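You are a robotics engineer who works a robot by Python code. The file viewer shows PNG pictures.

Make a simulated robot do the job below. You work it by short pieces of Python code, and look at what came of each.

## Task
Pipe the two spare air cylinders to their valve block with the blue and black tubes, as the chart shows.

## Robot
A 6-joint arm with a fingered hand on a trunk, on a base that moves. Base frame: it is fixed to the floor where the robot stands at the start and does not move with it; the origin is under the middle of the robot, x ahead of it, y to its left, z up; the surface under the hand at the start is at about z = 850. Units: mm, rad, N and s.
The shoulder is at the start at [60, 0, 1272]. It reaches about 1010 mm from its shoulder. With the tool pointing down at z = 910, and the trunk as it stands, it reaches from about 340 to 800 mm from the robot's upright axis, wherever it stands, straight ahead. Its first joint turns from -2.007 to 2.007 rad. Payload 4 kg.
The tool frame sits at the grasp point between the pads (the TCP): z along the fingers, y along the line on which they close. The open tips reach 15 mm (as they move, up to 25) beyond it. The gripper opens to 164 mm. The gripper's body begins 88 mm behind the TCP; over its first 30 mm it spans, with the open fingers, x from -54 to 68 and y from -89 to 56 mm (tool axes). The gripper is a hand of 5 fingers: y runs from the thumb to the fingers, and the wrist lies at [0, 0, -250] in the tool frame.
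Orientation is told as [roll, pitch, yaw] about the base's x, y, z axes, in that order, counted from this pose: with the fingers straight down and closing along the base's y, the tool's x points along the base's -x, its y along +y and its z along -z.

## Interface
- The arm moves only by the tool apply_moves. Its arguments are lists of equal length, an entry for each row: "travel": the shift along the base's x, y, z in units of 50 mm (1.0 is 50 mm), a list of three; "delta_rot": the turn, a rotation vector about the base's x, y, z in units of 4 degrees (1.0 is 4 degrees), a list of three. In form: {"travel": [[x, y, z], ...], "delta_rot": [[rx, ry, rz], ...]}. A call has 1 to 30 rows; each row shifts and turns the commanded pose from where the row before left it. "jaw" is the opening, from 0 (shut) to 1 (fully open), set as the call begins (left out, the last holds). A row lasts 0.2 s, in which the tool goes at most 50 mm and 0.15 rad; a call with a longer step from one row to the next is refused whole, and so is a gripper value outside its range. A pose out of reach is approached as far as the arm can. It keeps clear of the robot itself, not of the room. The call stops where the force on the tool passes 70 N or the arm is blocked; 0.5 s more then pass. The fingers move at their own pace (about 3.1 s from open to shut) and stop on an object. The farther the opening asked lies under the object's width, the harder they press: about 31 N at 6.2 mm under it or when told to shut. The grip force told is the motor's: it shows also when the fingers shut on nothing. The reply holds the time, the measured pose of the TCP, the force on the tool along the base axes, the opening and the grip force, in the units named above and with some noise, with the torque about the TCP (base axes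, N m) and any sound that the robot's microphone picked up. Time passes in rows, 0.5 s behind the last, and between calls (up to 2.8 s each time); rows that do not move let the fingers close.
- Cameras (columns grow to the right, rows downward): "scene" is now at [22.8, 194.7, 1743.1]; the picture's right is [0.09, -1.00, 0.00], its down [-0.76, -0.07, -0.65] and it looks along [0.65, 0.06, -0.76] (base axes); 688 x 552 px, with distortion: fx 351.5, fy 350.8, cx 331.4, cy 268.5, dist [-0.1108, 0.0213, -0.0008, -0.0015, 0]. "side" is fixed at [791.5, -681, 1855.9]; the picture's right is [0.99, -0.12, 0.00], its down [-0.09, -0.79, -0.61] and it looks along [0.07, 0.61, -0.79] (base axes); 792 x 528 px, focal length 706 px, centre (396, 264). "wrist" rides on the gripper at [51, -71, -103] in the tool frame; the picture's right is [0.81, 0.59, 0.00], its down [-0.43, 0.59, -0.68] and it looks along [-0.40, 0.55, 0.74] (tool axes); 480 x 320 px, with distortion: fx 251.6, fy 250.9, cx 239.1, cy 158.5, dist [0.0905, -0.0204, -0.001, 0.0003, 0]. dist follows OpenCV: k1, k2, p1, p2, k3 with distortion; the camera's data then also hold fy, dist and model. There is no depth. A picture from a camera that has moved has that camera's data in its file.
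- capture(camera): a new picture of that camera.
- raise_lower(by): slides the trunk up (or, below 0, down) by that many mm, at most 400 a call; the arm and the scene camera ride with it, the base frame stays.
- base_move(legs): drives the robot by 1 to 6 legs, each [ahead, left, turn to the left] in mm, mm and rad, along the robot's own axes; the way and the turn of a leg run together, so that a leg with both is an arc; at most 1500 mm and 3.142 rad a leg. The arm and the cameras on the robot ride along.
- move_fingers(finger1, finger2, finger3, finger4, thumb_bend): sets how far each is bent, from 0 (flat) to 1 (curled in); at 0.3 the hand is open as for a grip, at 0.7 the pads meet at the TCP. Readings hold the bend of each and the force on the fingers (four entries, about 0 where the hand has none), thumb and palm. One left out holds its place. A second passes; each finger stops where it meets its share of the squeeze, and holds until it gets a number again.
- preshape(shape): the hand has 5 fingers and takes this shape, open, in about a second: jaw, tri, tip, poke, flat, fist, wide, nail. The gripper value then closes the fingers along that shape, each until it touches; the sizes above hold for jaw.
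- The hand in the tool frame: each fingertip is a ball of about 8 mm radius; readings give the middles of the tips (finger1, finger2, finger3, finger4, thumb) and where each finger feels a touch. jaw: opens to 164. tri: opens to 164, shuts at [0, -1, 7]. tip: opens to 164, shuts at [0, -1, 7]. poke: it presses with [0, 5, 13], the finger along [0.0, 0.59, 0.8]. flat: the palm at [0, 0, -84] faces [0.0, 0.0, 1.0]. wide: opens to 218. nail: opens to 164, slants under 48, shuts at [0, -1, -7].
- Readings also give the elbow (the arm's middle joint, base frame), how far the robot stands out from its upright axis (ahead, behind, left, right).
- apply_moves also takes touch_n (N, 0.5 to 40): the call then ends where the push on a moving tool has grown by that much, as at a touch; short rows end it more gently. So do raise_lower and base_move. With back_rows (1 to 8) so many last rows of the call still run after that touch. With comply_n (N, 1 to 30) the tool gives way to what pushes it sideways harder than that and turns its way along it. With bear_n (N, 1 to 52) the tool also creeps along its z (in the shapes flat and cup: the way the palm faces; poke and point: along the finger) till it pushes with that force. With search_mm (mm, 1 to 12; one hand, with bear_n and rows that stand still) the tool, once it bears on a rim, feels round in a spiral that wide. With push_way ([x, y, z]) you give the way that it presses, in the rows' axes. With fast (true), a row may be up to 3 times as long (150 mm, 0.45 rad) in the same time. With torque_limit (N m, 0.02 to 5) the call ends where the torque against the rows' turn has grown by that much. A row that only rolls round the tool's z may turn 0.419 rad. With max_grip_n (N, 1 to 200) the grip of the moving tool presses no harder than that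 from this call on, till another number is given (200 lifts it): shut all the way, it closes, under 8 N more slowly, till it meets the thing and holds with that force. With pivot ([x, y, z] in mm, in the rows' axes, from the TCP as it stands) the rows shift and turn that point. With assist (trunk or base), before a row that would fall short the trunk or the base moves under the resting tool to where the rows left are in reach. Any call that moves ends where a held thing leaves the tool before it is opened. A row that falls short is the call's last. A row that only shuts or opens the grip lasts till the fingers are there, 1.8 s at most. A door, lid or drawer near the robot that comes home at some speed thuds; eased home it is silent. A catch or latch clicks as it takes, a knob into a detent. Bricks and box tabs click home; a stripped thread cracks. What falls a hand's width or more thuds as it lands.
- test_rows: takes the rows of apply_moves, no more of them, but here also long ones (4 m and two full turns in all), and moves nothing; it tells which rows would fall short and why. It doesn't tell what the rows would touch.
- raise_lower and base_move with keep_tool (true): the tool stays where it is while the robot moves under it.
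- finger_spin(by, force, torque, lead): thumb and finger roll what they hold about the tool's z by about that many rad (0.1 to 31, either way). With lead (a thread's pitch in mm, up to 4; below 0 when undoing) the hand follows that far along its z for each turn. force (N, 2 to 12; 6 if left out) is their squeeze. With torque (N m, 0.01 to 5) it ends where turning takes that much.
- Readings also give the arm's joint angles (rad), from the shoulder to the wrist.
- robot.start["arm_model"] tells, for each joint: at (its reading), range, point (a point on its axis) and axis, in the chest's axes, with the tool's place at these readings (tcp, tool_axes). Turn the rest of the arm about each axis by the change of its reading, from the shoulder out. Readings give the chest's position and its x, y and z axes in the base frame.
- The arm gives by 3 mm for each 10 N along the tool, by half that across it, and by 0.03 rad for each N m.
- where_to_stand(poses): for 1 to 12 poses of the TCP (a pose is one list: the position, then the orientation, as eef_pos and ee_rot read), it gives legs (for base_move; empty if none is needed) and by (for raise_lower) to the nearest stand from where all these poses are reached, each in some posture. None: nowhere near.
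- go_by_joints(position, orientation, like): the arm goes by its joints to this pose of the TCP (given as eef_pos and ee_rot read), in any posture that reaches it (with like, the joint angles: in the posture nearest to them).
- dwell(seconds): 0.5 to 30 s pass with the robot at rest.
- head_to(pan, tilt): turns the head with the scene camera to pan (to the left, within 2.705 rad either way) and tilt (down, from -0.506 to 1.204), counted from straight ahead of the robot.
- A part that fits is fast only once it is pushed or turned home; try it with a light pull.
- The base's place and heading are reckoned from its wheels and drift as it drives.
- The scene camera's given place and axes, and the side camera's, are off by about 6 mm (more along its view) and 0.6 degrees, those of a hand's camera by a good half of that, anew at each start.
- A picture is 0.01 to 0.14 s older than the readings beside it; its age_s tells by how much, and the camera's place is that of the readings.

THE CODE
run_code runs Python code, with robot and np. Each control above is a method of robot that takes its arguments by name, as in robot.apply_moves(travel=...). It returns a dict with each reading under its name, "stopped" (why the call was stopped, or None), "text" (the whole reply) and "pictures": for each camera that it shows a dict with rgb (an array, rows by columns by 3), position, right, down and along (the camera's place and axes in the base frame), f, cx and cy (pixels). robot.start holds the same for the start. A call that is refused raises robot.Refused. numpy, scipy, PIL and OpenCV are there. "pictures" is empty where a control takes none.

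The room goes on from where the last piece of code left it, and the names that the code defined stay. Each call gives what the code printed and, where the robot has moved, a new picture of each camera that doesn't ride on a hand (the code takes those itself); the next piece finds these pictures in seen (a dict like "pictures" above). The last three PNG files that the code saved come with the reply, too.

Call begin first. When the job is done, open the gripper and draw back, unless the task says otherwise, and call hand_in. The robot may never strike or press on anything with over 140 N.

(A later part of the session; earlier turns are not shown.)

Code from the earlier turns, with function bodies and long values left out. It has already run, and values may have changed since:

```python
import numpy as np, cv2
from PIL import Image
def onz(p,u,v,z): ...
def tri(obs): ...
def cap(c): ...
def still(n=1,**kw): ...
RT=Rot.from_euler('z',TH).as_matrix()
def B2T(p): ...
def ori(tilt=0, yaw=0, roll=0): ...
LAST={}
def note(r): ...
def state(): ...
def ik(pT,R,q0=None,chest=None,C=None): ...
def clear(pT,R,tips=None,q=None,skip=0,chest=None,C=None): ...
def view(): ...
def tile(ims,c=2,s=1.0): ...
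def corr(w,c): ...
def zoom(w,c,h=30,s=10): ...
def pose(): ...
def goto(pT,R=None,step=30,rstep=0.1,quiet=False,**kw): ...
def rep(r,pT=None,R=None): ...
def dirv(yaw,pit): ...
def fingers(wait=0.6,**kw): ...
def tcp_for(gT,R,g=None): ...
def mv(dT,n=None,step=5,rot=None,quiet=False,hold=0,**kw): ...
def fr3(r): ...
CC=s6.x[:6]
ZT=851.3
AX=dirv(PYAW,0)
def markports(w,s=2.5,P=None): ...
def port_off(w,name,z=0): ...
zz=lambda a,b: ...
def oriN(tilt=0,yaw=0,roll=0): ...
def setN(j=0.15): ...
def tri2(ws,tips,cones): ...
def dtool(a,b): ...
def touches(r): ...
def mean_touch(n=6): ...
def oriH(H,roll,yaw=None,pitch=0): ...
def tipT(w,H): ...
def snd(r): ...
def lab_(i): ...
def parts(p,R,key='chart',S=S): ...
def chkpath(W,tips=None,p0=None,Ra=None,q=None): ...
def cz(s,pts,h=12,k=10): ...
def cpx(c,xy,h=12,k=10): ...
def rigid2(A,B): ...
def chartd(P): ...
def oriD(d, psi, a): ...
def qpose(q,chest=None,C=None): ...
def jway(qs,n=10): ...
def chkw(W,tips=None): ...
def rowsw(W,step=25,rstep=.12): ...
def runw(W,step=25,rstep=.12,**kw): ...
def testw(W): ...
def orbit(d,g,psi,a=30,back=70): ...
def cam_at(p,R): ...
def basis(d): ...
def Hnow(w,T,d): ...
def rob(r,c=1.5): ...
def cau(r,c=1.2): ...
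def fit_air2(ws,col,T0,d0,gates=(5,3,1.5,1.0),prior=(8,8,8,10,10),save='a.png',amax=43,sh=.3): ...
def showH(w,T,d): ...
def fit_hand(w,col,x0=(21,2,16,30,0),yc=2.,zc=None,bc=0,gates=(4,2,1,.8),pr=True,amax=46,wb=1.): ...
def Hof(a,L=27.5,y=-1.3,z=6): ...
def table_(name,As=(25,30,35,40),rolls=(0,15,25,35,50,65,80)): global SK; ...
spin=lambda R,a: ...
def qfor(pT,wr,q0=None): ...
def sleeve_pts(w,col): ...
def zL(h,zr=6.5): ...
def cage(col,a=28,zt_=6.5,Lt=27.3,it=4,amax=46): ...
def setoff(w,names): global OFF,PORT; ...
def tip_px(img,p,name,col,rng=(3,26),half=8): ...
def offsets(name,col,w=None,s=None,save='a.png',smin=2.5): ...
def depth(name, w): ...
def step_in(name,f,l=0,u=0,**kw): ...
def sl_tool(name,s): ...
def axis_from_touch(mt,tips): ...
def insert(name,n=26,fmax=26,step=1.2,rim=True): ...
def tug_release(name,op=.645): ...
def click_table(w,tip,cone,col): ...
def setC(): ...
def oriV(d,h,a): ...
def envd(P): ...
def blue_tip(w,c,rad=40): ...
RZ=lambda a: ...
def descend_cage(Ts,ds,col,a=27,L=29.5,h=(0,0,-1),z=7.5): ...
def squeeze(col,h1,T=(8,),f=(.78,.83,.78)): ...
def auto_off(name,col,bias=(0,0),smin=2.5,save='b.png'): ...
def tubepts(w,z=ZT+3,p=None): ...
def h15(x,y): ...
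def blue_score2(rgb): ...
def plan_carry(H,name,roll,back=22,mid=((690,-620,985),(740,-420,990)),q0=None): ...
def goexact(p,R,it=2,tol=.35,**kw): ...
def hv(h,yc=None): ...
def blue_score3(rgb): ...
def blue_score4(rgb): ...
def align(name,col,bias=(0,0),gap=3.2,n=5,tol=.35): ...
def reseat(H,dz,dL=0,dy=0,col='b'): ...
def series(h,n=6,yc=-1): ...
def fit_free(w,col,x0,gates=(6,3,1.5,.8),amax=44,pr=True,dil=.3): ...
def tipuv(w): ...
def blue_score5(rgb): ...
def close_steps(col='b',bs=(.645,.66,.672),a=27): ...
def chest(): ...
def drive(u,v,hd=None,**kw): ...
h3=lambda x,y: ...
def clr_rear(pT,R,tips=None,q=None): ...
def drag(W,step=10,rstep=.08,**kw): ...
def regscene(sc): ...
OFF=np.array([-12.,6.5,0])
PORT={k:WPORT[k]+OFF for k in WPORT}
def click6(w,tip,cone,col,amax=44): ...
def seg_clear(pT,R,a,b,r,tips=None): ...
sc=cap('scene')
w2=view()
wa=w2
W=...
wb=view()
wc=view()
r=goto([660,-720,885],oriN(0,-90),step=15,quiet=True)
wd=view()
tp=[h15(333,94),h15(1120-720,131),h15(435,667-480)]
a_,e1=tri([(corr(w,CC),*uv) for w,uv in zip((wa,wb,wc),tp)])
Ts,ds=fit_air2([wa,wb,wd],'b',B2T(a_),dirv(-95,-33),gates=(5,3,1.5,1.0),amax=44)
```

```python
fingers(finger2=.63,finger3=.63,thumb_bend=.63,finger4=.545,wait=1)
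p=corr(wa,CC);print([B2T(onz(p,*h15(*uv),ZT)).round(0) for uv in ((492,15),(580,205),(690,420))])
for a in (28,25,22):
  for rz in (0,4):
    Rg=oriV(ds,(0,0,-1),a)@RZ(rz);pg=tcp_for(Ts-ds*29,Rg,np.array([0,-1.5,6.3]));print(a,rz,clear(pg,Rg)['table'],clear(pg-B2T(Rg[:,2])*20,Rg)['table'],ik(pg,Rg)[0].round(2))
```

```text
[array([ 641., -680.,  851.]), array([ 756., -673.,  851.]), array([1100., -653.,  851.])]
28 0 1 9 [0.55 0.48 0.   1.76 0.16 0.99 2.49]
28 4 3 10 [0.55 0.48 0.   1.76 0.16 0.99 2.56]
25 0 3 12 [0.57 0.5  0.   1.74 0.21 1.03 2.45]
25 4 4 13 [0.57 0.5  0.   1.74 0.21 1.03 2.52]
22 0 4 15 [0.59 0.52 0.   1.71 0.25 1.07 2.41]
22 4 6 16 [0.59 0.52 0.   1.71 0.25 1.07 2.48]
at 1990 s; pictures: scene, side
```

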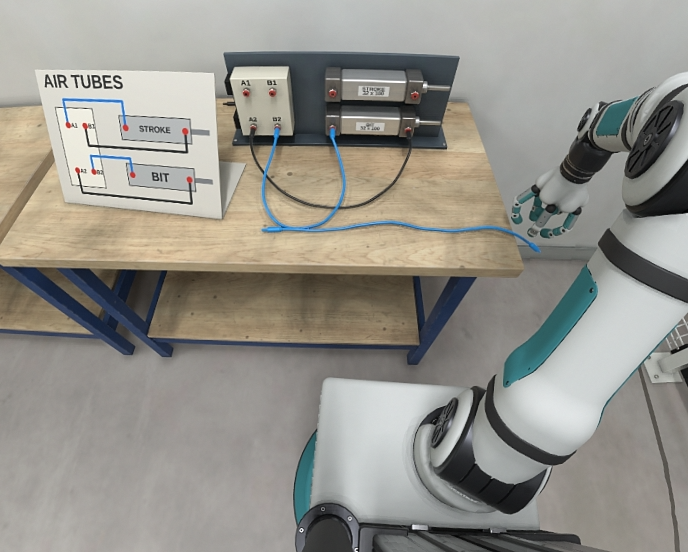

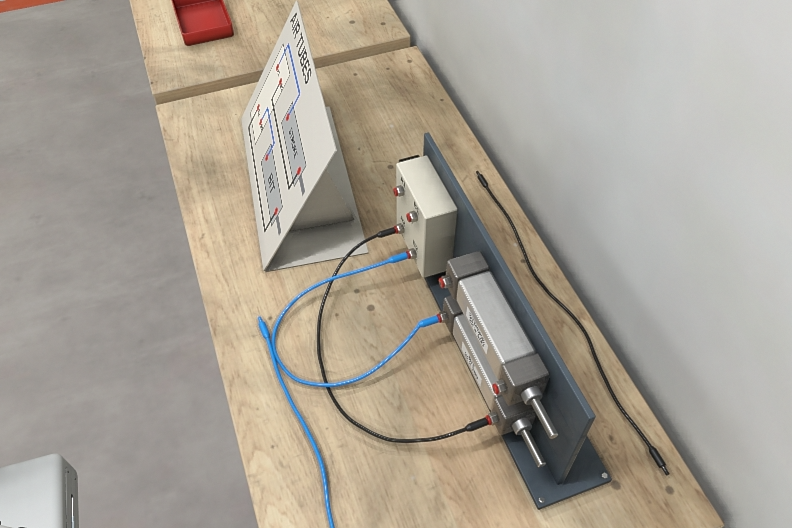

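```python
def approach_stiff(Ts,ds,a=25,L=29,z=6.3,h=(0,0,-1)):
    R8=oriV(ds,h,a)@RZ(6);Rg=oriV(ds,h,a)@RZ(1.);g=Ts-ds*L;zt=B2T(Rg[:,2])
    p8=tcp_for(g,R8,np.array([0,0,z]));pg=tcp_for(g,Rg,np.array([0,-1.5,z]))
    W=[(p8-zt*36,R8),(p8-zt*3,R8),(pg,Rg)];chkw(W)
    r=runw(W[:1],step=10);wx=view();r=runw(W[1:2],step=3,touch_n=3)
    if not r['stopped']: r=runw(W[2:],step=1.5,rstep=.03,touch_n=3)
    state();return Rg,pg,wx
Rg,pg,wx=approach_stiff(Ts,ds);X,Y,Z=(RT.T@Rg).T
print(Hnow(view(),Ts,ds).round(1));h=close_steps(a=25,bs=(.65,.665))
```

```text
way {'table': 3, 'panel': 266, 'fit': 305, 'chart': 640, 'wall': 441} ikerr 0.0 margin 0.30 min|q5| 1.03 qend [0.57 0.5  0.   1.74 0.21 1.03 2.46]
at [ 645.4 -745.9  863.3] F [ 0.6 -0.5  0.3] err [0.1 0.1 2.6] rot 0.26deg q [0.59 0.46 0.   1.7  0.2  1.11 2.56] 
at [ 647.1 -739.4  828.7] F [-0.8  0.3  0.8] err [ 1.8 -0.5  0.3] rot 0.38deg q [0.57 0.5  0.   1.72 0.2  1.04 2.56] 
at [ 643.4 -738.3  826.2] F [-0.6  0.2  0.2] err [-0.4 -0.1  0.7] rot 0.46deg q [0.58 0.5  0.   1.74 0.21 1.04 2.46] 
[26.5 -2.7 19.2 24.7 -1.2]
free: tip [25.  -0.2 23.5] a 23.1 b -2.1 axis at x=0 [ 0.   0.8 12.8] len 27.2 n 176 dil 0.24
0.65 [[11.6, 15.4, 6.2], [-11.3, 14.5, 6.2], [0.5, -18.2, 5.0]] [0.0, 0.1, 0.0] [-0. -0.]
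in hand: tip [25.8 -1.8 21.1] a 25.6 b -0.9 axis at x=0 [ 0.  -1.3  8.8] len 28.6 n 171 dil 0.04
0.665 [[9.9, 12.9, 5.9], [-10.1, 12.4, 7.1], [0.2, -15.8, 6.2]] [0.0, 0.1, 0.1] [0.1 0. ]
in hand: tip [25.7 -1.6 21.4] a 26.2 b -0.6 axis at x=0 [ 0.  -1.3  8.8] len 28.6 n 153 dil -0.01
at 2001 s; pictures: scene, side, a.png
```

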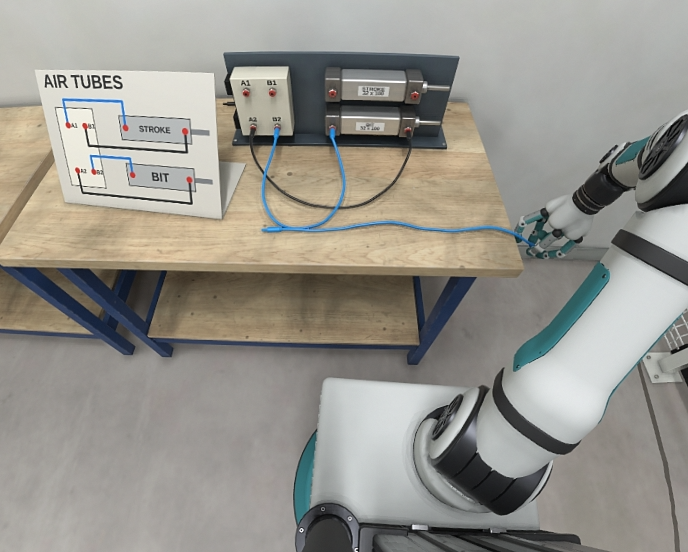

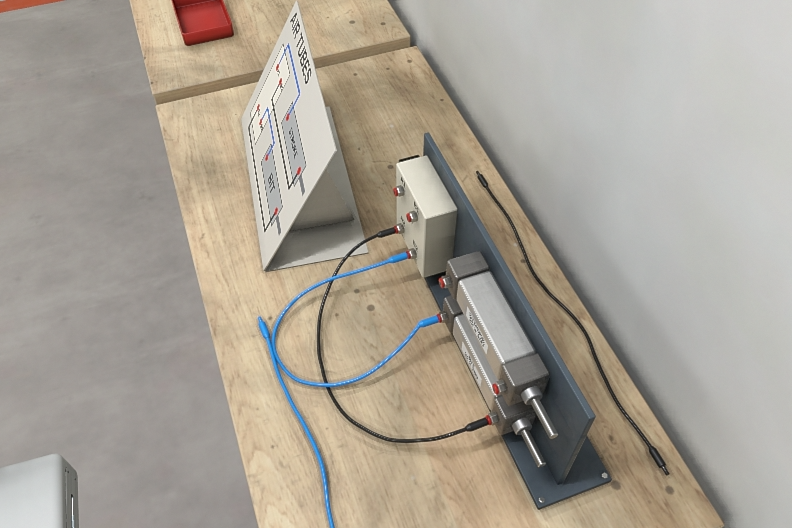

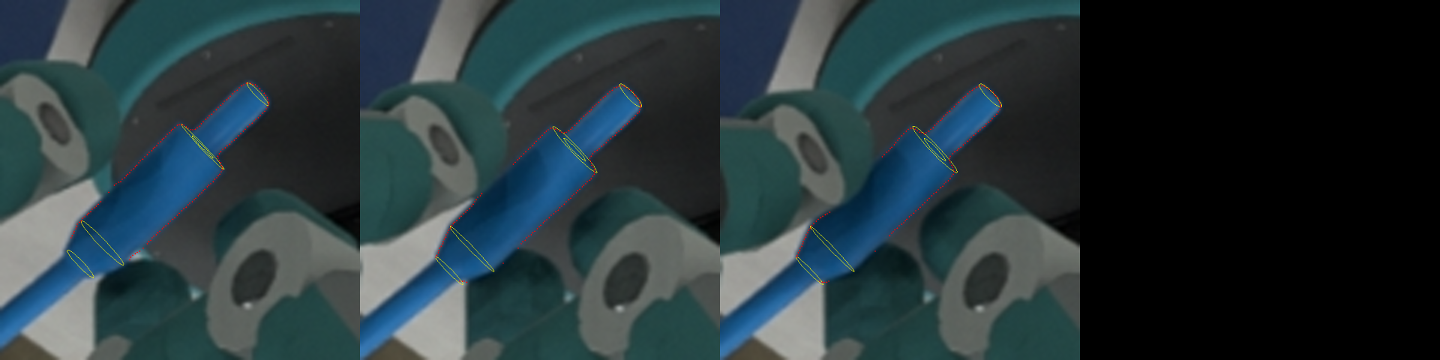

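```python
def touchfit(h,col='b',b=.675):
    r=fingers(finger2=b,finger3=b,thumb_bend=b+.003,wait=1);w=view();t=np.array(LAST['fingertips']);yc=(t[1,1]+t[2,1])/4+t[4,1]/2
    print(t[[1,2,4]].tolist(),[LAST['finger forces'][j] for j in(1,2,4)],'yc %.1f'%yc,touches(LAST))
    h,im=fit_hand(w,col,x0=h,yc=yc,gates=(5,3,1.5,.8));Image.fromarray(im).save('a.png');return h
h=touchfit(h)
```

```text
[[9.7, 12.2, 7.1], [-8.4, 10.5, 6.3], [-0.4, -13.9, 5.6]] [0.3, 0.7, 1.1] yc -1.3 [None, None, [-8.0, 4.1, 4.2], None, [0.0, -7.4, 6.3]]
in hand: tip [26.  -1.1 19.1] a 25.3 b 0.1 axis at x=0 [ 0.  -1.1  6.9] len 28.8 n 118 dil 0.12
at 2003 s; pictures: scene, side, a.png
```

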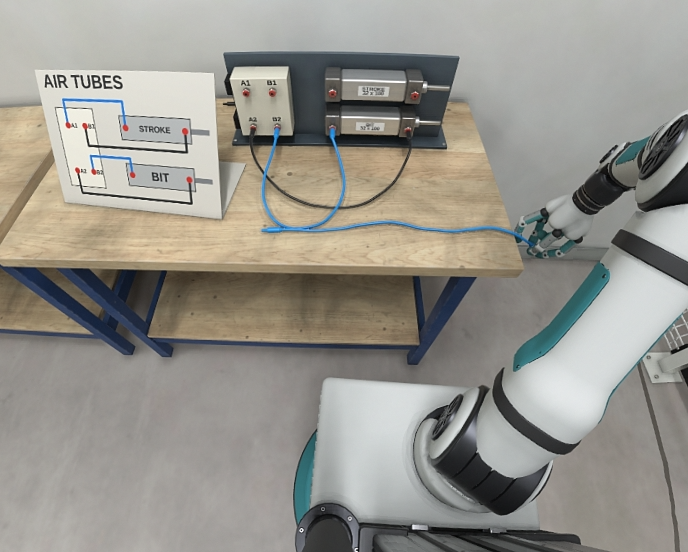

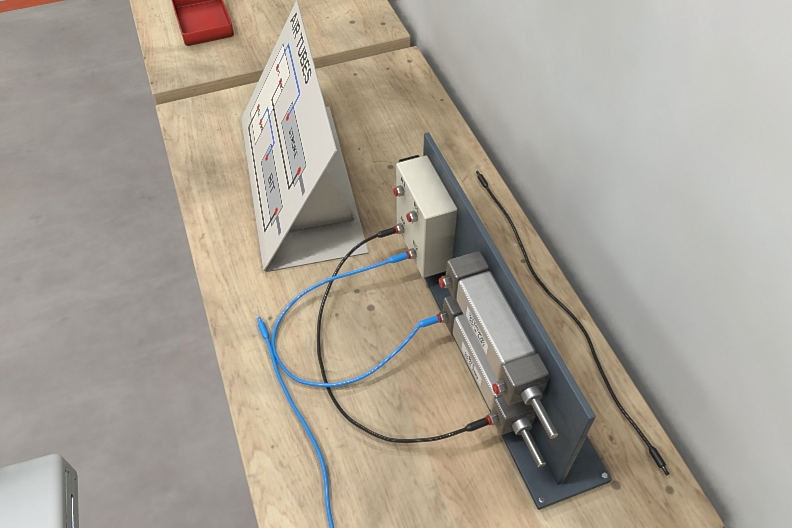

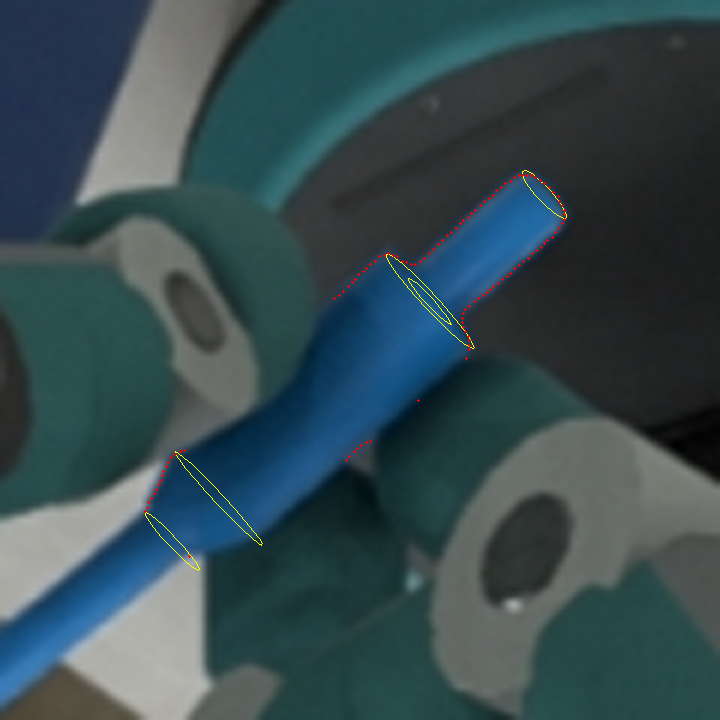

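```python
SK=[PORT['SC']]
def carry_plan(H,name,roll,back=30,mids=((640,-640,985,-65,5),(700,-430,1030,-25,15))):
    p,R=pose();Rp=oriH(H,roll);pe=tcp_for(PORT[name]-AX*back,Rp,H[:3]);qs=[];q=np.array(LAST['joint angles'])
    W0=[(p+[0,-12,25],R),(p+[0,-10,100],R)];q,e=ik(*W0[1],q);qs=[q]
    for u,v,z,yaw,rl in mids: q,e=ik([u,v,z],oriH(H,rl,yaw=yaw,pitch=-8),q);qs.append(q)
    q,e=ik(pe,Rp,q);qs.append(q);print(np.round(qs,2))
    return W0+jway(qs)
W=carry_plan(Hof(31,29),'SC',25);chkw(W)
R=oriH(Hof(33,29),25);print(clear(tcp_for(PORT['SC']+AX*14,R,Hof(33,29)[:3]),R))
```

```text
[[ 0.59  0.39  0.    1.63  0.19  1.26  2.5 ]
 [ 0.16 -0.06  0.    2.08 -0.38  0.86  2.78]
 [-0.14 -0.09  0.    2.   -0.04  0.76  2.25]
 [-0.28  0.29  0.    1.65  0.42  0.6   1.65]]
way {'table': 7, 'panel': 54, 'fit': 90, 'chart': 186, 'wall': 344} ikerr 0.0 margin 0.16 min|q5| 0.60 qend [-0.28  0.29  0.    1.65  0.42  0.6   1.65]
{'table': 144, 'panel': 11, 'fit': 72, 'chart': 190, 'wall': 300}
at 2003 s; pictures: none, as the robot has not moved
```

```python
H,yc=squeeze('b',h,T=())
z_,L_=zL(H)
if 4.8<z_<7.9:
    W=carry_plan(H,'SC',25);r=runw(W,step=22,rstep=.11)
    fr3(r);w=view();H,im=fit_hand(w,'b',x0=H,yc=yc,gates=(6,4,2,1.5,.8),wb=.4,amax=43);Image.fromarray(im).save('b.png');Image.fromarray(markports(w,2)).save('c.png');print(port_off(w,'SC'),OFF)
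```

```text
open 45.3 grip 13.7 tips [[7.2, 10.3, 4.9], [-7.4, 9.4, 5.4], [0.0, -11.8, 6.8]] ff [0.1, 7.1, 7.7, 0.1, 12.7, 0.0] F [-0.8  0.4  0. ] ['touch: [-, [5.1, 6.1, 7.3], [-6.0, 5.1, 5.3], -, [-0.3, -6.8, 7.1]]']
in hand: tip [25.2  0.7 21.1] a 26.7 b 2.8 axis at x=0 [ 0.  -0.6  8.4] len 28.3 n 90 dil 0.07
touch axis [[3.1, 1.7, 10.6], [-4.2, 0.1, 4.4], [-0.1, -1.6, 7.1]] z at x=0 [9.  6.5 7.1]
open 45.3 grip 13.7 tips [[7.2, 10.3, 4.9], [-7.4, 9.4, 5.4], [0.0, -11.8, 6.8]] ff [0.1, 7.1, 7.7, 0.1, 12.7, 0.0] F [-0.8  0.4  0. ] ['touch: [-, [5.1, 6.1, 7.3], [-6.0, 5.1, 5.3], -, [-0.3, -6.8, 7.1]]']
at 2010 s; pictures: scene, side, a.png
```

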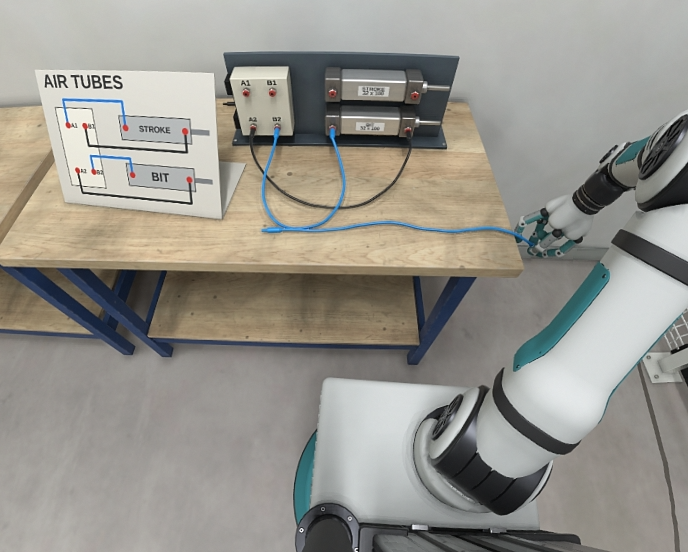

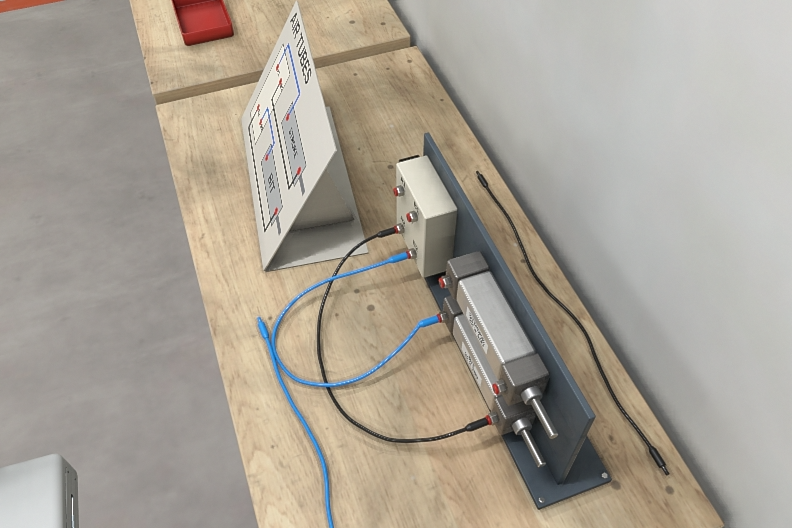

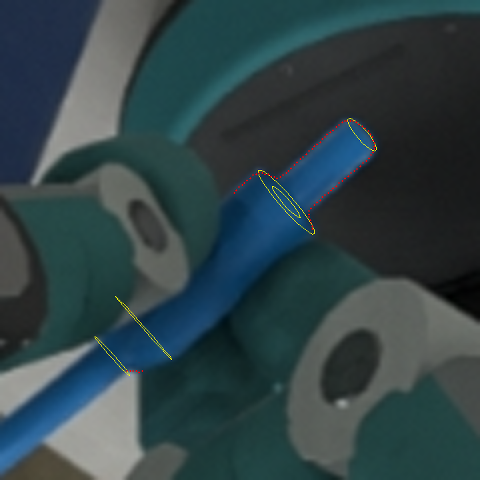

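```python
fingers(finger2=.645,finger3=.645,thumb_bend=.645,wait=1.5)
p0=pose()[0];r=mv(Z*1.8,hold=4,quiet=True,touch_n=3);state();print((RT.T@Rg).T@(pose()[0]-p0),B2T(LAST['mean force']));h=close_steps(a=25,bs=(.665,));h=touchfit(h)
```

```text
[-1.12 -0.42  3.4 ] [0.43 0.41 0.01]
free: tip [26.6  0.8 18.9] a 22.0 b -1.5 axis at x=0 [0.  1.6 8.2] len 28.7 n 168 dil 0.25
0.665 [[9.3, 12.8, 6.6], [-9.5, 14.1, 5.7], [0.2, -15.5, 7.1]] [0.0, 0.1, 0.0] [0. 0.]
in hand: tip [27.4 -1.5 15.6] a 25.5 b -0.2 axis at x=0 [ 0.  -1.3  2.5] len 30.3 n 156 dil 0.08
[[9.5, 12.0, 6.6], [-9.1, 11.7, 5.8], [0.7, -15.1, 7.7]] [0.3, 0.0, 0.3] yc -1.6 [None, None, None, None, None]
in hand: tip [26.7 -1.8 16.6] a 27.9 b -0.4 axis at x=0 [ 0.  -1.6  2.4] len 30.2 n 139 dil 0.17
at 2018 s; pictures: scene, side, a.png
```

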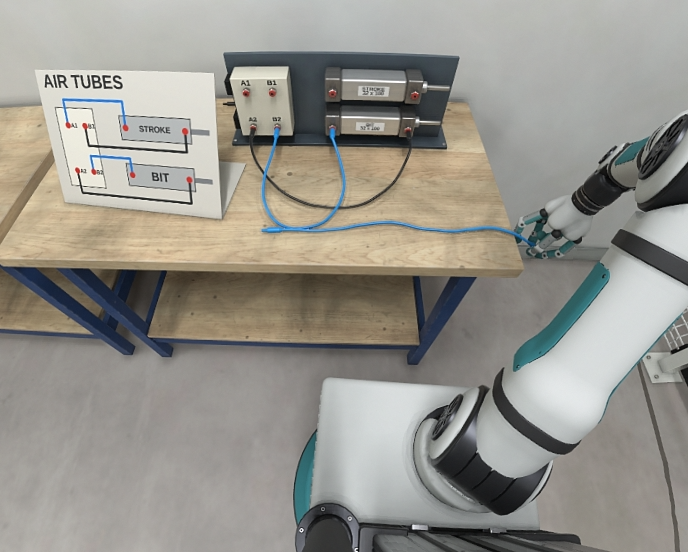

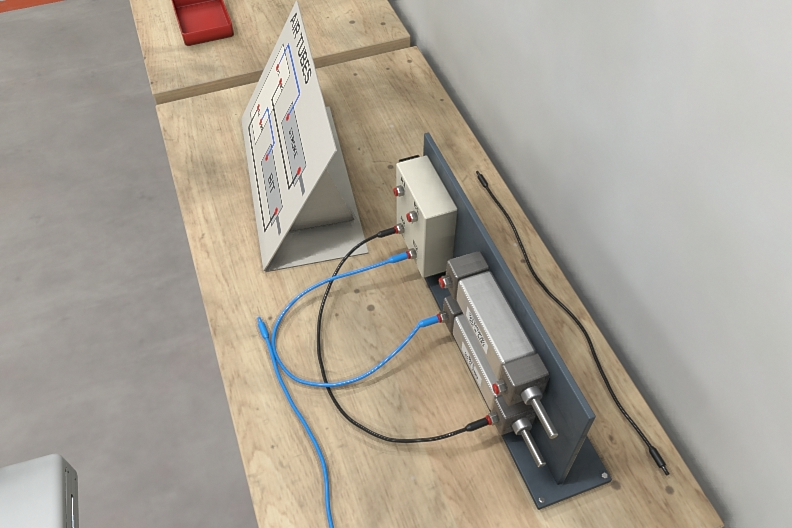

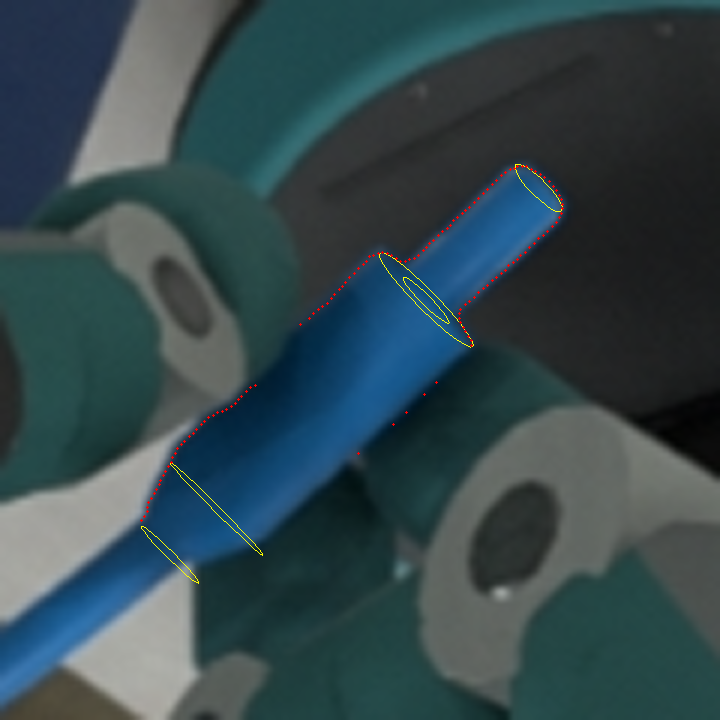

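```python
def nudge(d,ax,tol=.45,tol2=1.3,n=6):
    pt=pose()[0]+d
    for i in range(n):
        e=pt-pose()[0]
        if i and abs(e@ax)<tol and np.linalg.norm(e)<tol2: break
        mv(e*(.8 if i else .75),hold=3,quiet=True);state()
    print('nudge',i,'left',(pt-pose()[0]).round(1))
fingers(finger2=.645,finger3=.645,thumb_bend=.645,wait=.8)
perp=B2T(Rg@np.array([-np.sin(.44),0,np.cos(.44)]));nudge(-perp*2.4,perp);h=close_steps(a=25,bs=(.665,));h=touchfit(h)
```

```text
nudge 1 left [1.  0.1 0.4]
free: tip [26.3  1.2 19.9] a 22.5 b -1.1 axis at x=0 [0.  1.7 9. ] len 28.5 n 168 dil 0.24
0.665 [[9.8, 12.4, 7.0], [-10.2, 12.9, 6.3], [-0.5, -17.1, 7.1]] [0.0, 0.0, 0.0] [ 0. -0.]
in hand: tip [27.2 -1.2 16.4] a 25.8 b 0.1 axis at x=0 [ 0.  -1.3  3.2] len 30.3 n 161 dil 0.03
[[8.3, 9.5, 6.1], [-7.9, 10.2, 7.3], [-0.1, -15.0, 7.3]] [0.7, 0.5, 1.3] yc -2.6 [None, [6.8, 3.8, 6.9], [-5.1, 4.3, 5.2], None, [0.4, -7.6, 5.2]]
in hand: tip [26.4 -2.9 18. ] a 28.6 b -0.7 axis at x=0 [ 0.  -2.6  3.6] len 30.1 n 124 dil 0.06
at 2026 s; pictures: scene, side, a.png
```

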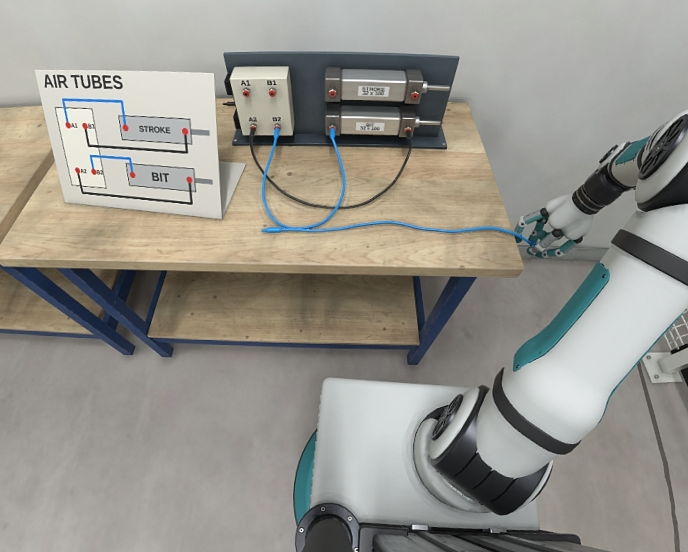

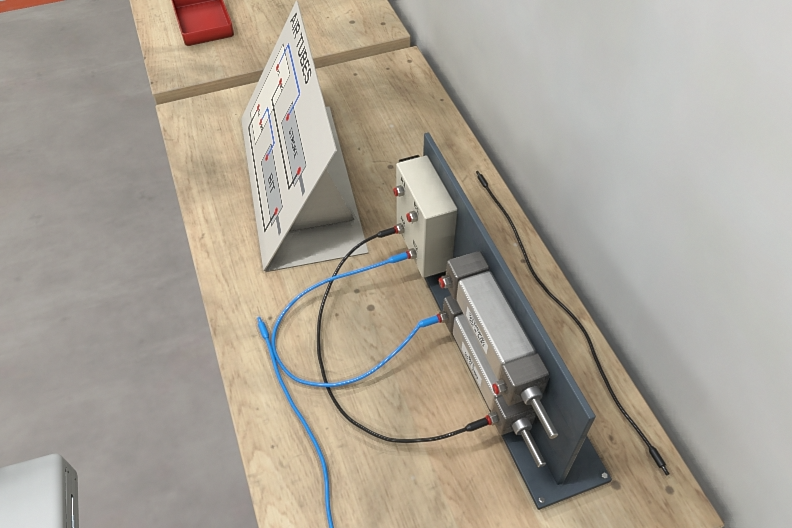

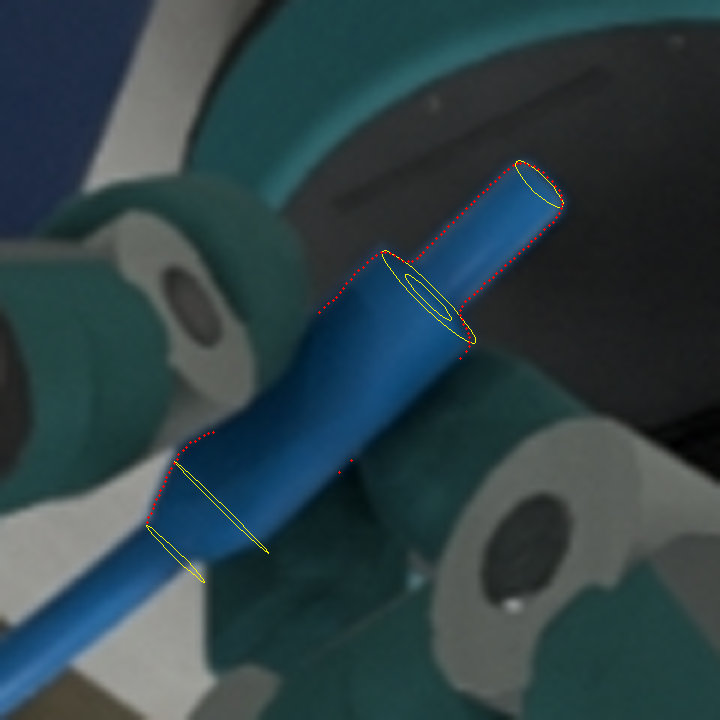

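```python
H,yc=squeeze('b',h,T=())
z_,L_=zL(H)
if 4.6<z_<7.7:
    W=carry_plan(H,'SC',25);r=runw(W,step=22,rstep=.11)
    fr3(r);w=view();H,im=fit_hand(w,'b',x0=H,yc=yc,gates=(6,4,2,1.5,.8),wb=.4,amax=43);Image.fromarray(im).save('b.png');Image.fromarray(markports(w,2)).save('c.png');print(port_off(w,'SC'),OFF)
```

```text
open 45.4 grip 14.9 tips [[7.0, 10.1, 5.8], [-6.2, 10.5, 6.7], [-0.5, -11.9, 7.4]] ff [0.0, 8.4, 7.6, 0.0, 13.3, 0.0] F [0.  0.1 0.5] ['touch: [-, [6.4, 5.2, 6.0], [-3.5, 5.1, 4.1], -, [-0.2, -7.3, 6.2]]']
in hand: tip [26.  -1.  18.6] a 29.4 b 0.1 axis at x=0 [ 0.  -1.1  4. ] len 29.8 n 100 dil 0.22
touch axis [[4.8, -0.3, 5.6], [-2.3, 0.4, 2.3], [0.1, -2.1, 4.4]] z at x=0 [2.9 3.6 4.3]
open 45.4 grip 14.9 tips [[7.0, 10.1, 5.8], [-6.2, 10.5, 6.7], [-0.5, -11.9, 7.4]] ff [0.0, 8.4, 7.6, 0.0, 13.3, 0.0] F [0.  0.1 0.5] ['touch: [-, [6.4, 5.2, 6.0], [-3.5, 5.1, 4.1], -, [-0.2, -7.3, 6.2]]']
at 2032 s; pictures: scene, side, a.png
```

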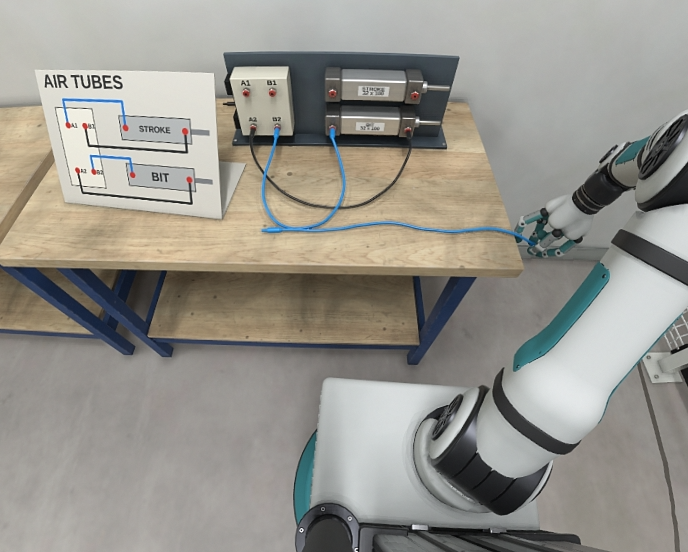

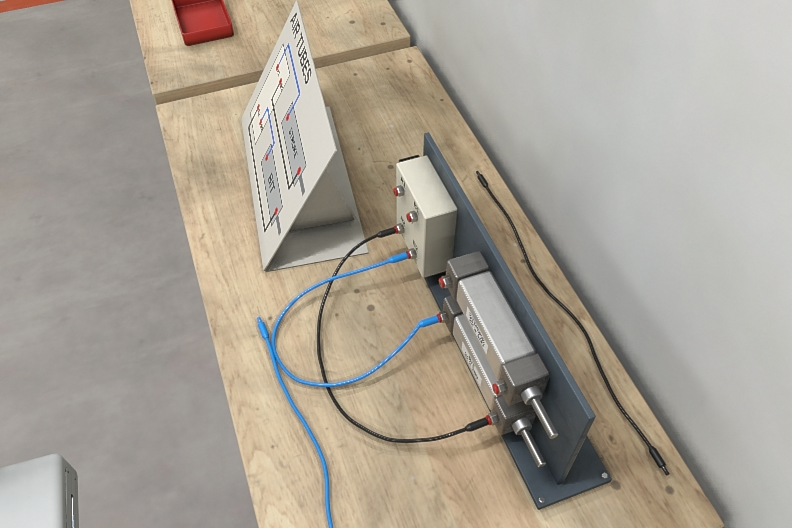

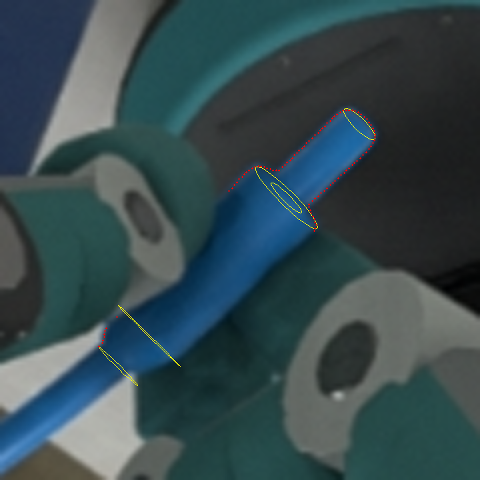

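```python
def seat_loop(H,col='b',n=4,lo=5.4,hi=7.3,gain=.55):
    for i in range(n):
        z_,L_=zL(H);R=pose()[1];a=np.radians(H[3]);perp=B2T(R@np.array([-np.sin(a),0,np.cos(a)]))
        fingers(finger2=.65,finger3=.65,thumb_bend=.65,wait=1.0);nudge(perp*(z_-6.4)*gain,perp,tol=.4,tol2=1.2)
        fingers(finger2=.665,finger3=.665,thumb_bend=.668,wait=.5);h=touchfit(np.r_[Hof(H[3]-2,L_,-1.5,6)],col)
        H2,yc=squeeze(col,h,T=())
        if H2 is None: return None,None
        H=H2
        if lo<zL(H)[0]<hi: return H,yc
    return H,None
H,yc=seat_loop(H);print(H,yc)
```

```text
nudge 1 left [ 0.7 -0.1 -0.2]
[[8.1, 11.1, 6.7], [-9.1, 11.8, 6.3], [0.3, -14.7, 6.9]] [0.8, 0.5, 1.2] yc -1.6 [None, [6.1, 3.4, 7.7], [-7.7, 4.1, 3.4], None, [-0.1, -7.9, 6.5]]
in hand: tip [26.1 -1.9 20.1] a 28.5 b -0.6 axis at x=0 [ 0.  -1.5  5.9] len 29.7 n 125 dil 0.12
open 45.8 grip 13.1 tips [[8.0, 10.1, 5.8], [-6.8, 9.9, 6.0], [-0.6, -12.1, 7.4]] ff [0.1, 7.3, 7.1, 0.0, 12.1, 0.1] F [ 0.4 -0.3  0. ] ['touch: [-, [5.6, 5.6, 6.7], [-4.6, 5.5, 5.4], -, [0.3, -6.8, 6.8]]']
in hand: tip [26.  -0.6 20.9] a 27.9 b 0.7 axis at x=0 [ 0.  -0.9  7.1] len 29.4 n 90 dil 0.19
touch axis [[4.4, 0.1, 8.1], [-3.0, 0.4, 3.9], [0.8, -1.9, 7.1]] z at x=0 [5.7 5.5 6.7]
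open 45.8 grip 13.1 tips [[8.0, 10.1, 5.8], [-6.8, 9.9, 6.0], [-0.6, -12.1, 7.4]] ff [0.1, 7.3, 7.1, 0.0, 12.1, 0.1] F [ 0.4 -0.3  0. ] ['touch: [-, [5.6, 5.6, 6.7], [-4.6, 5.5, 5.4], -, [0.3, -6.8, 6.8]]']
[25.97 -0.57 20.86 27.91  0.72] -1.0208333333333335
at 2046 s; pictures: scene, side, a.png
```

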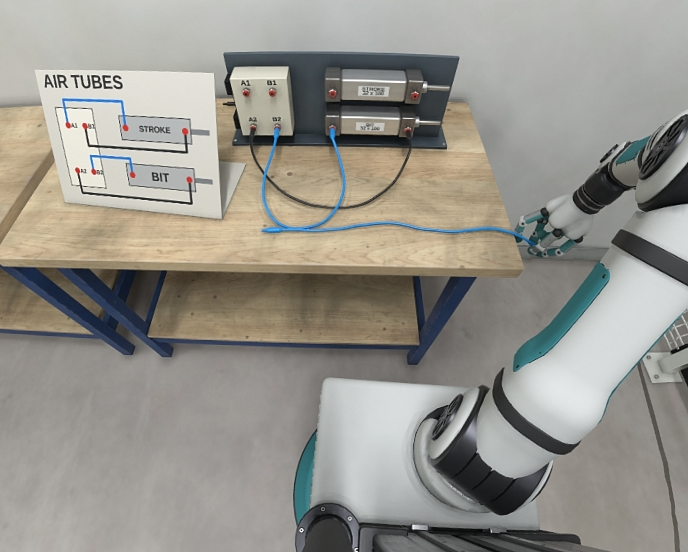

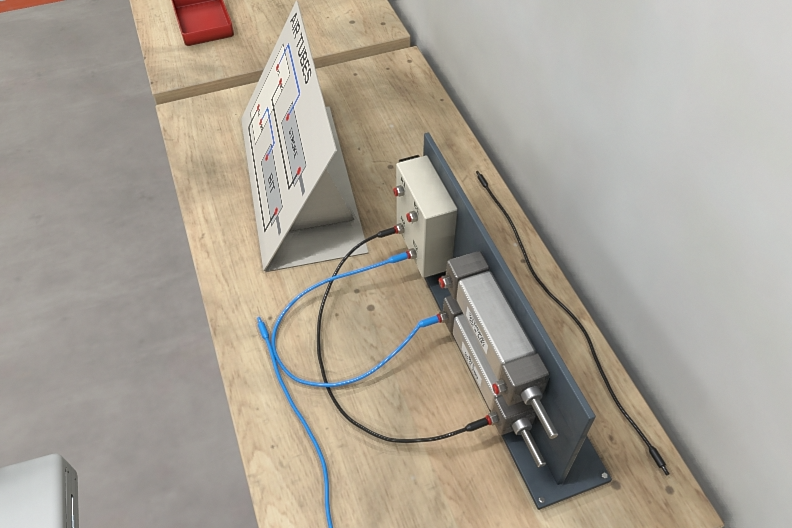

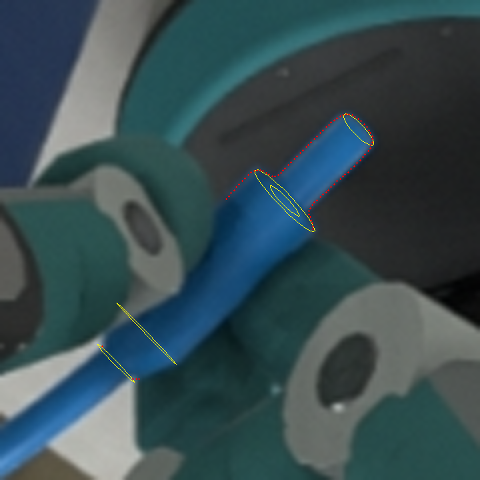

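```python
r=fingers(finger2=.78,finger3=.83,thumb_bend=.78,wait=0);fr3(r)
W=carry_plan(H,'SC',25);r=runw(W,step=22,rstep=.11)
fr3(r);w=view();tt=touches(LAST);yc=(tt[1][1]+tt[2][1])/4+tt[4][1]/2;H,im=fit_hand(w,'b',x0=H,yc=yc,gates=(6,4,2,1.5,.8),wb=.4,amax=43);Image.fromarray(im).save('b.png');Image.fromarray(markports(w,2)).save('c.png');print(port_off(w,'SC'),OFF)
```

```text
open 44.9 grip 18.8 tips [[6.3, 11.2, 7.5], [-6.1, 10.6, 6.4], [0.5, -11.5, 6.0]] ff [0.0, 10.4, 9.9, 0.0, 16.7, 0.1] F [-0.2  0.1  0.2] ['touch: [-, [4.6, 6.7, 8.3], [-5.1, 7.6, 5.1], -, [-0.5, -5.8, 7.3]]']
[[ 0.59  0.39  0.    1.63  0.19  1.25  2.5 ]
 [ 0.19 -0.05  0.    2.05 -0.3   0.88  2.68]
 [-0.12 -0.06  0.    1.97  0.03  0.81  2.17]
 [-0.27  0.31  0.    1.6   0.43  0.68  1.63]]
at [ 825.2 -252.8 1023.6] F [ 0.2 -0.  -0.2] err [ 2.1  0.1 -0.8] rot 0.16deg q [-0.26  0.31  0.    1.6   0.44  0.68  1.61] 
open 44.8 grip 18.9 tips [[7.7, 11.7, 6.2], [-6.3, 11.2, 6.2], [-0.7, -10.0, 6.8]] ff [0.0, 10.8, 10.1, 0.0, 16.5, 0.0] F [ 0.2 -0.  -0.2] ['touch: [-, [5.3, 6.2, 8.1], [-4.0, 7.0, 5.1], -, [-0.4, -5.6, 6.7]]']
in hand: tip [25.7 -1.8 20. ] a 34.4 b -4.1 axis at x=0 [0.  0.4 2.4] len 31.2 n 53 dil -0.42
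(array([-14.39,   6.43,   0.  ]), array([317.13,  73.16])) [-12.    6.5   0. ]
at 2057 s; pictures: scene, side, b.png, c.png
```

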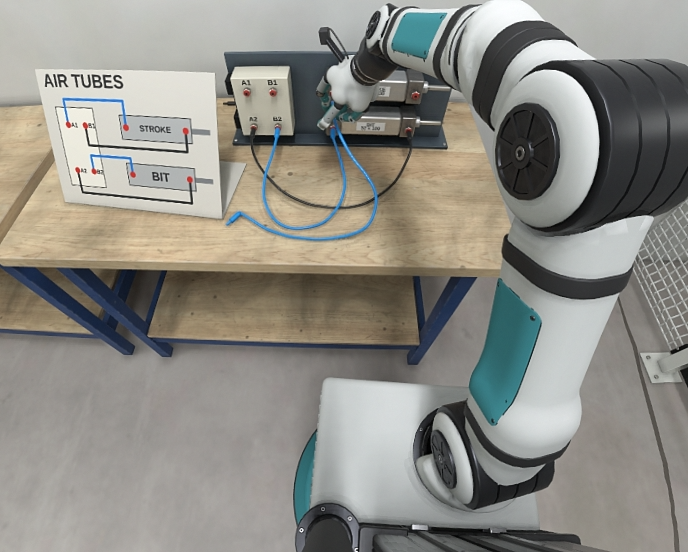

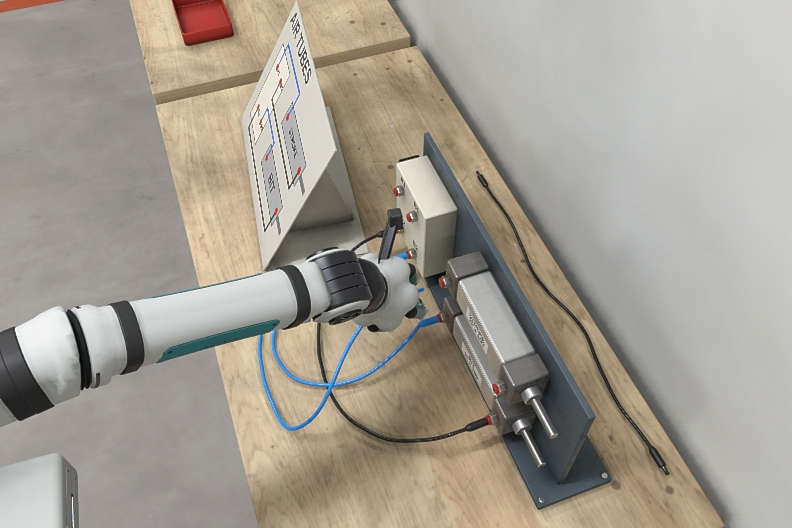

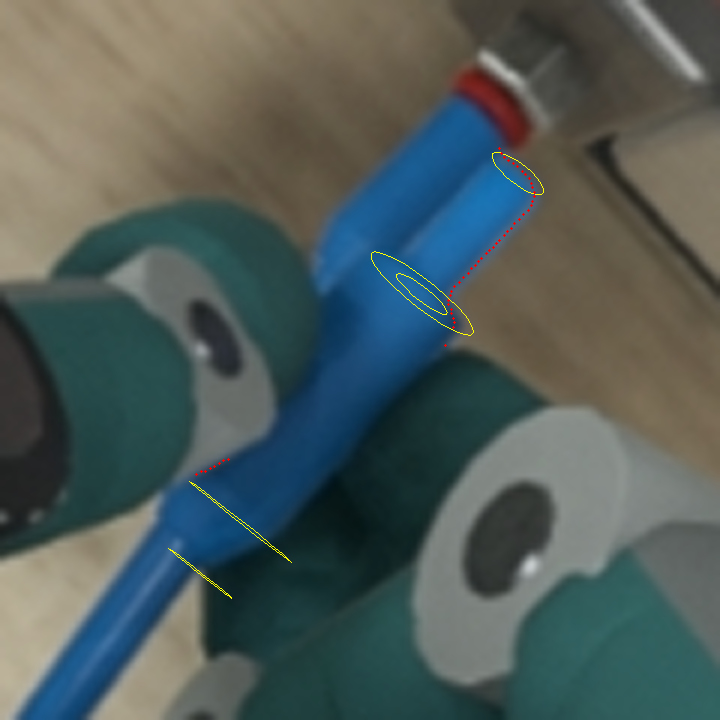

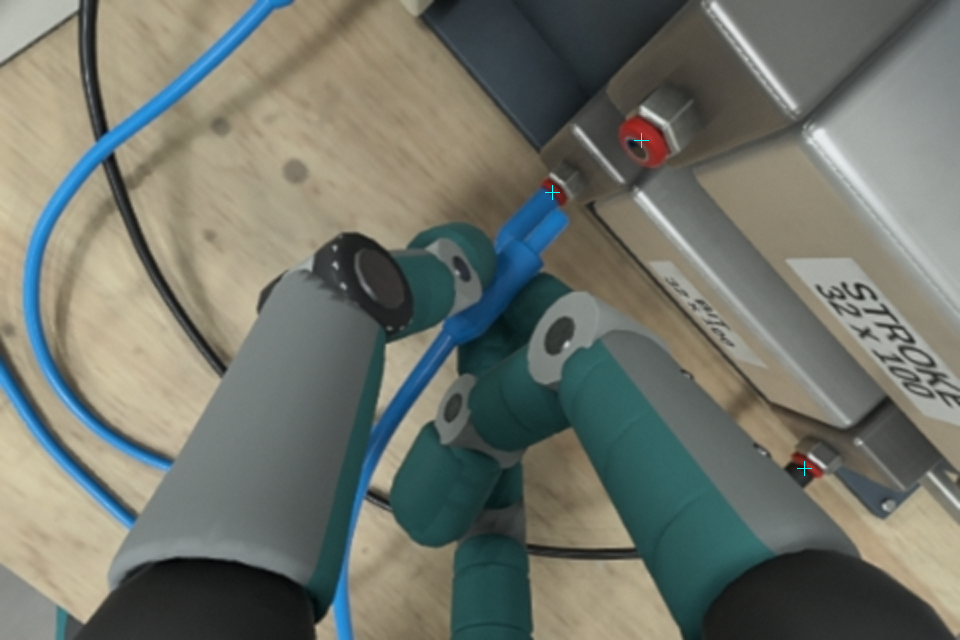

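```python
w=view();s=cap('side')
print(state() if callable(state) else None)
print(H, OFF)
setoff(w,['SC'])
Image.fromarray(w['rgb']).resize((960,640),Image.LANCZOS).save('a.png')
Image.fromarray(s['rgb']).save('b.png')
```

```text
{'stopped': None, 'text': 'clock: 2058.5\neef_pos: [858.1, -83.8, 1023.2]\nee_rot: [-0.484, 0.446, -3.11]\ncontact_force: [-0.2, -0.8, 0.5]\nmean force: [0.1, 0.34, -0.41]\nwrist_torque: [-0.01, -0.02, 0.02]\nopening: 44.8\nfinger_force: 18.7\nshape: fingers\nbend: [1.0, 0.68, 0.68, 0.54, 0.69]\nfinger forces: [0.0, 10.8, 10.0, 0.1, 16.5, 0.0]\nfingertips: [[-20.2, 7.0, -47.2], [7.7, 11.7, 6.2], [-6.3, 11.2, 6.2], [-39.4, -12.5, 7.3], [-0.7, -10.0, 6.8]]\ntouch: [-, [5.4, 6.6, 8.6], [-3.6, 6.9, 5.6], -, [-0.3, -5.6, 6.2]]\njoint angles: [-0.265, 0.309, 0.0, 1.604, 0.443, 0.681, 1.614]\nelbow: [410.7, -380.0, 1322.3]\ntrunk travel left (down, up): [-527.0, 463.0]\nrobot x, y, heading: [220.9, -454.1, 0.189]\nstands out: [720.0, 346.0, 308.0, 308.0]\nchest position: [224.7, -452.3, 998.9]\nchest axes: [[0.982, 0.1891, -0.0015], [-0.1891, 0.982, -0.0014], [0.0012, 0.0016, 1.0]]\nhead pan, tilt: [0.098, 1.0]', 'clock': 2058.5, 'eef_pos': [858.1, -83.8, 1023.2], 'ee_rot': [-0.484, 0.446, -3.11], 'contact_force': [-0.2, -0.8, 0.5], 'mean force': [0.1, 0.34, -0.41], 'wrist_torque': [-0.01, -0.02, 0.02], 'opening': 44.8, 'finger_force': 18.7, 'shape': 'fingers', 'bend': [1.0, 0.68, 0.68, 0.54, 0.69], 'finger forces': [0.0, 10.8, 10.0, 0.1, 16.5, 0.0], 'fingertips': [[-20.2, 7.0, -47.2], [7.7, 11.7, 6.2], [-6.3, 11.2, 6.2], [-39.4, -12.5, 7.3], [-0.7, -10.0, 6.8]], 'touch': [None, [5.4, 6.6, 8.6], [-3.6, 6.9, 5.6], None, [-0.3, -5.6, 6.2]], 'joint angles': [-0.265, 0.309, 0.0, 1.604, 0.443, 0.681, 1.614], 'elbow': [410.7, -380.0, 1322.3], 'trunk travel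 left (down, up)': [-527.0, 463.0], 'robot x, y, heading': [220.9, -454.1, 0.189], 'stands out': [720.0, 346.0, 308.0, 308.0], 'chest position': [224.7, -452.3, 998.9], 'chest axes': [[0.982, 0.1891, -0.0015], [-0.1891, 0.982, -0.0014], [0.0012, 0.0016, 1.0]], 'head pan, tilt': [0.098, 1.0], 'pictures': {}}
[25.7  -1.83 19.97 34.43 -4.09] [-12.    6.5   0. ]
[array([-14.4,   6.4,   0. ])]
at 2058 s; pictures: scene, side, a.png, b.png
```

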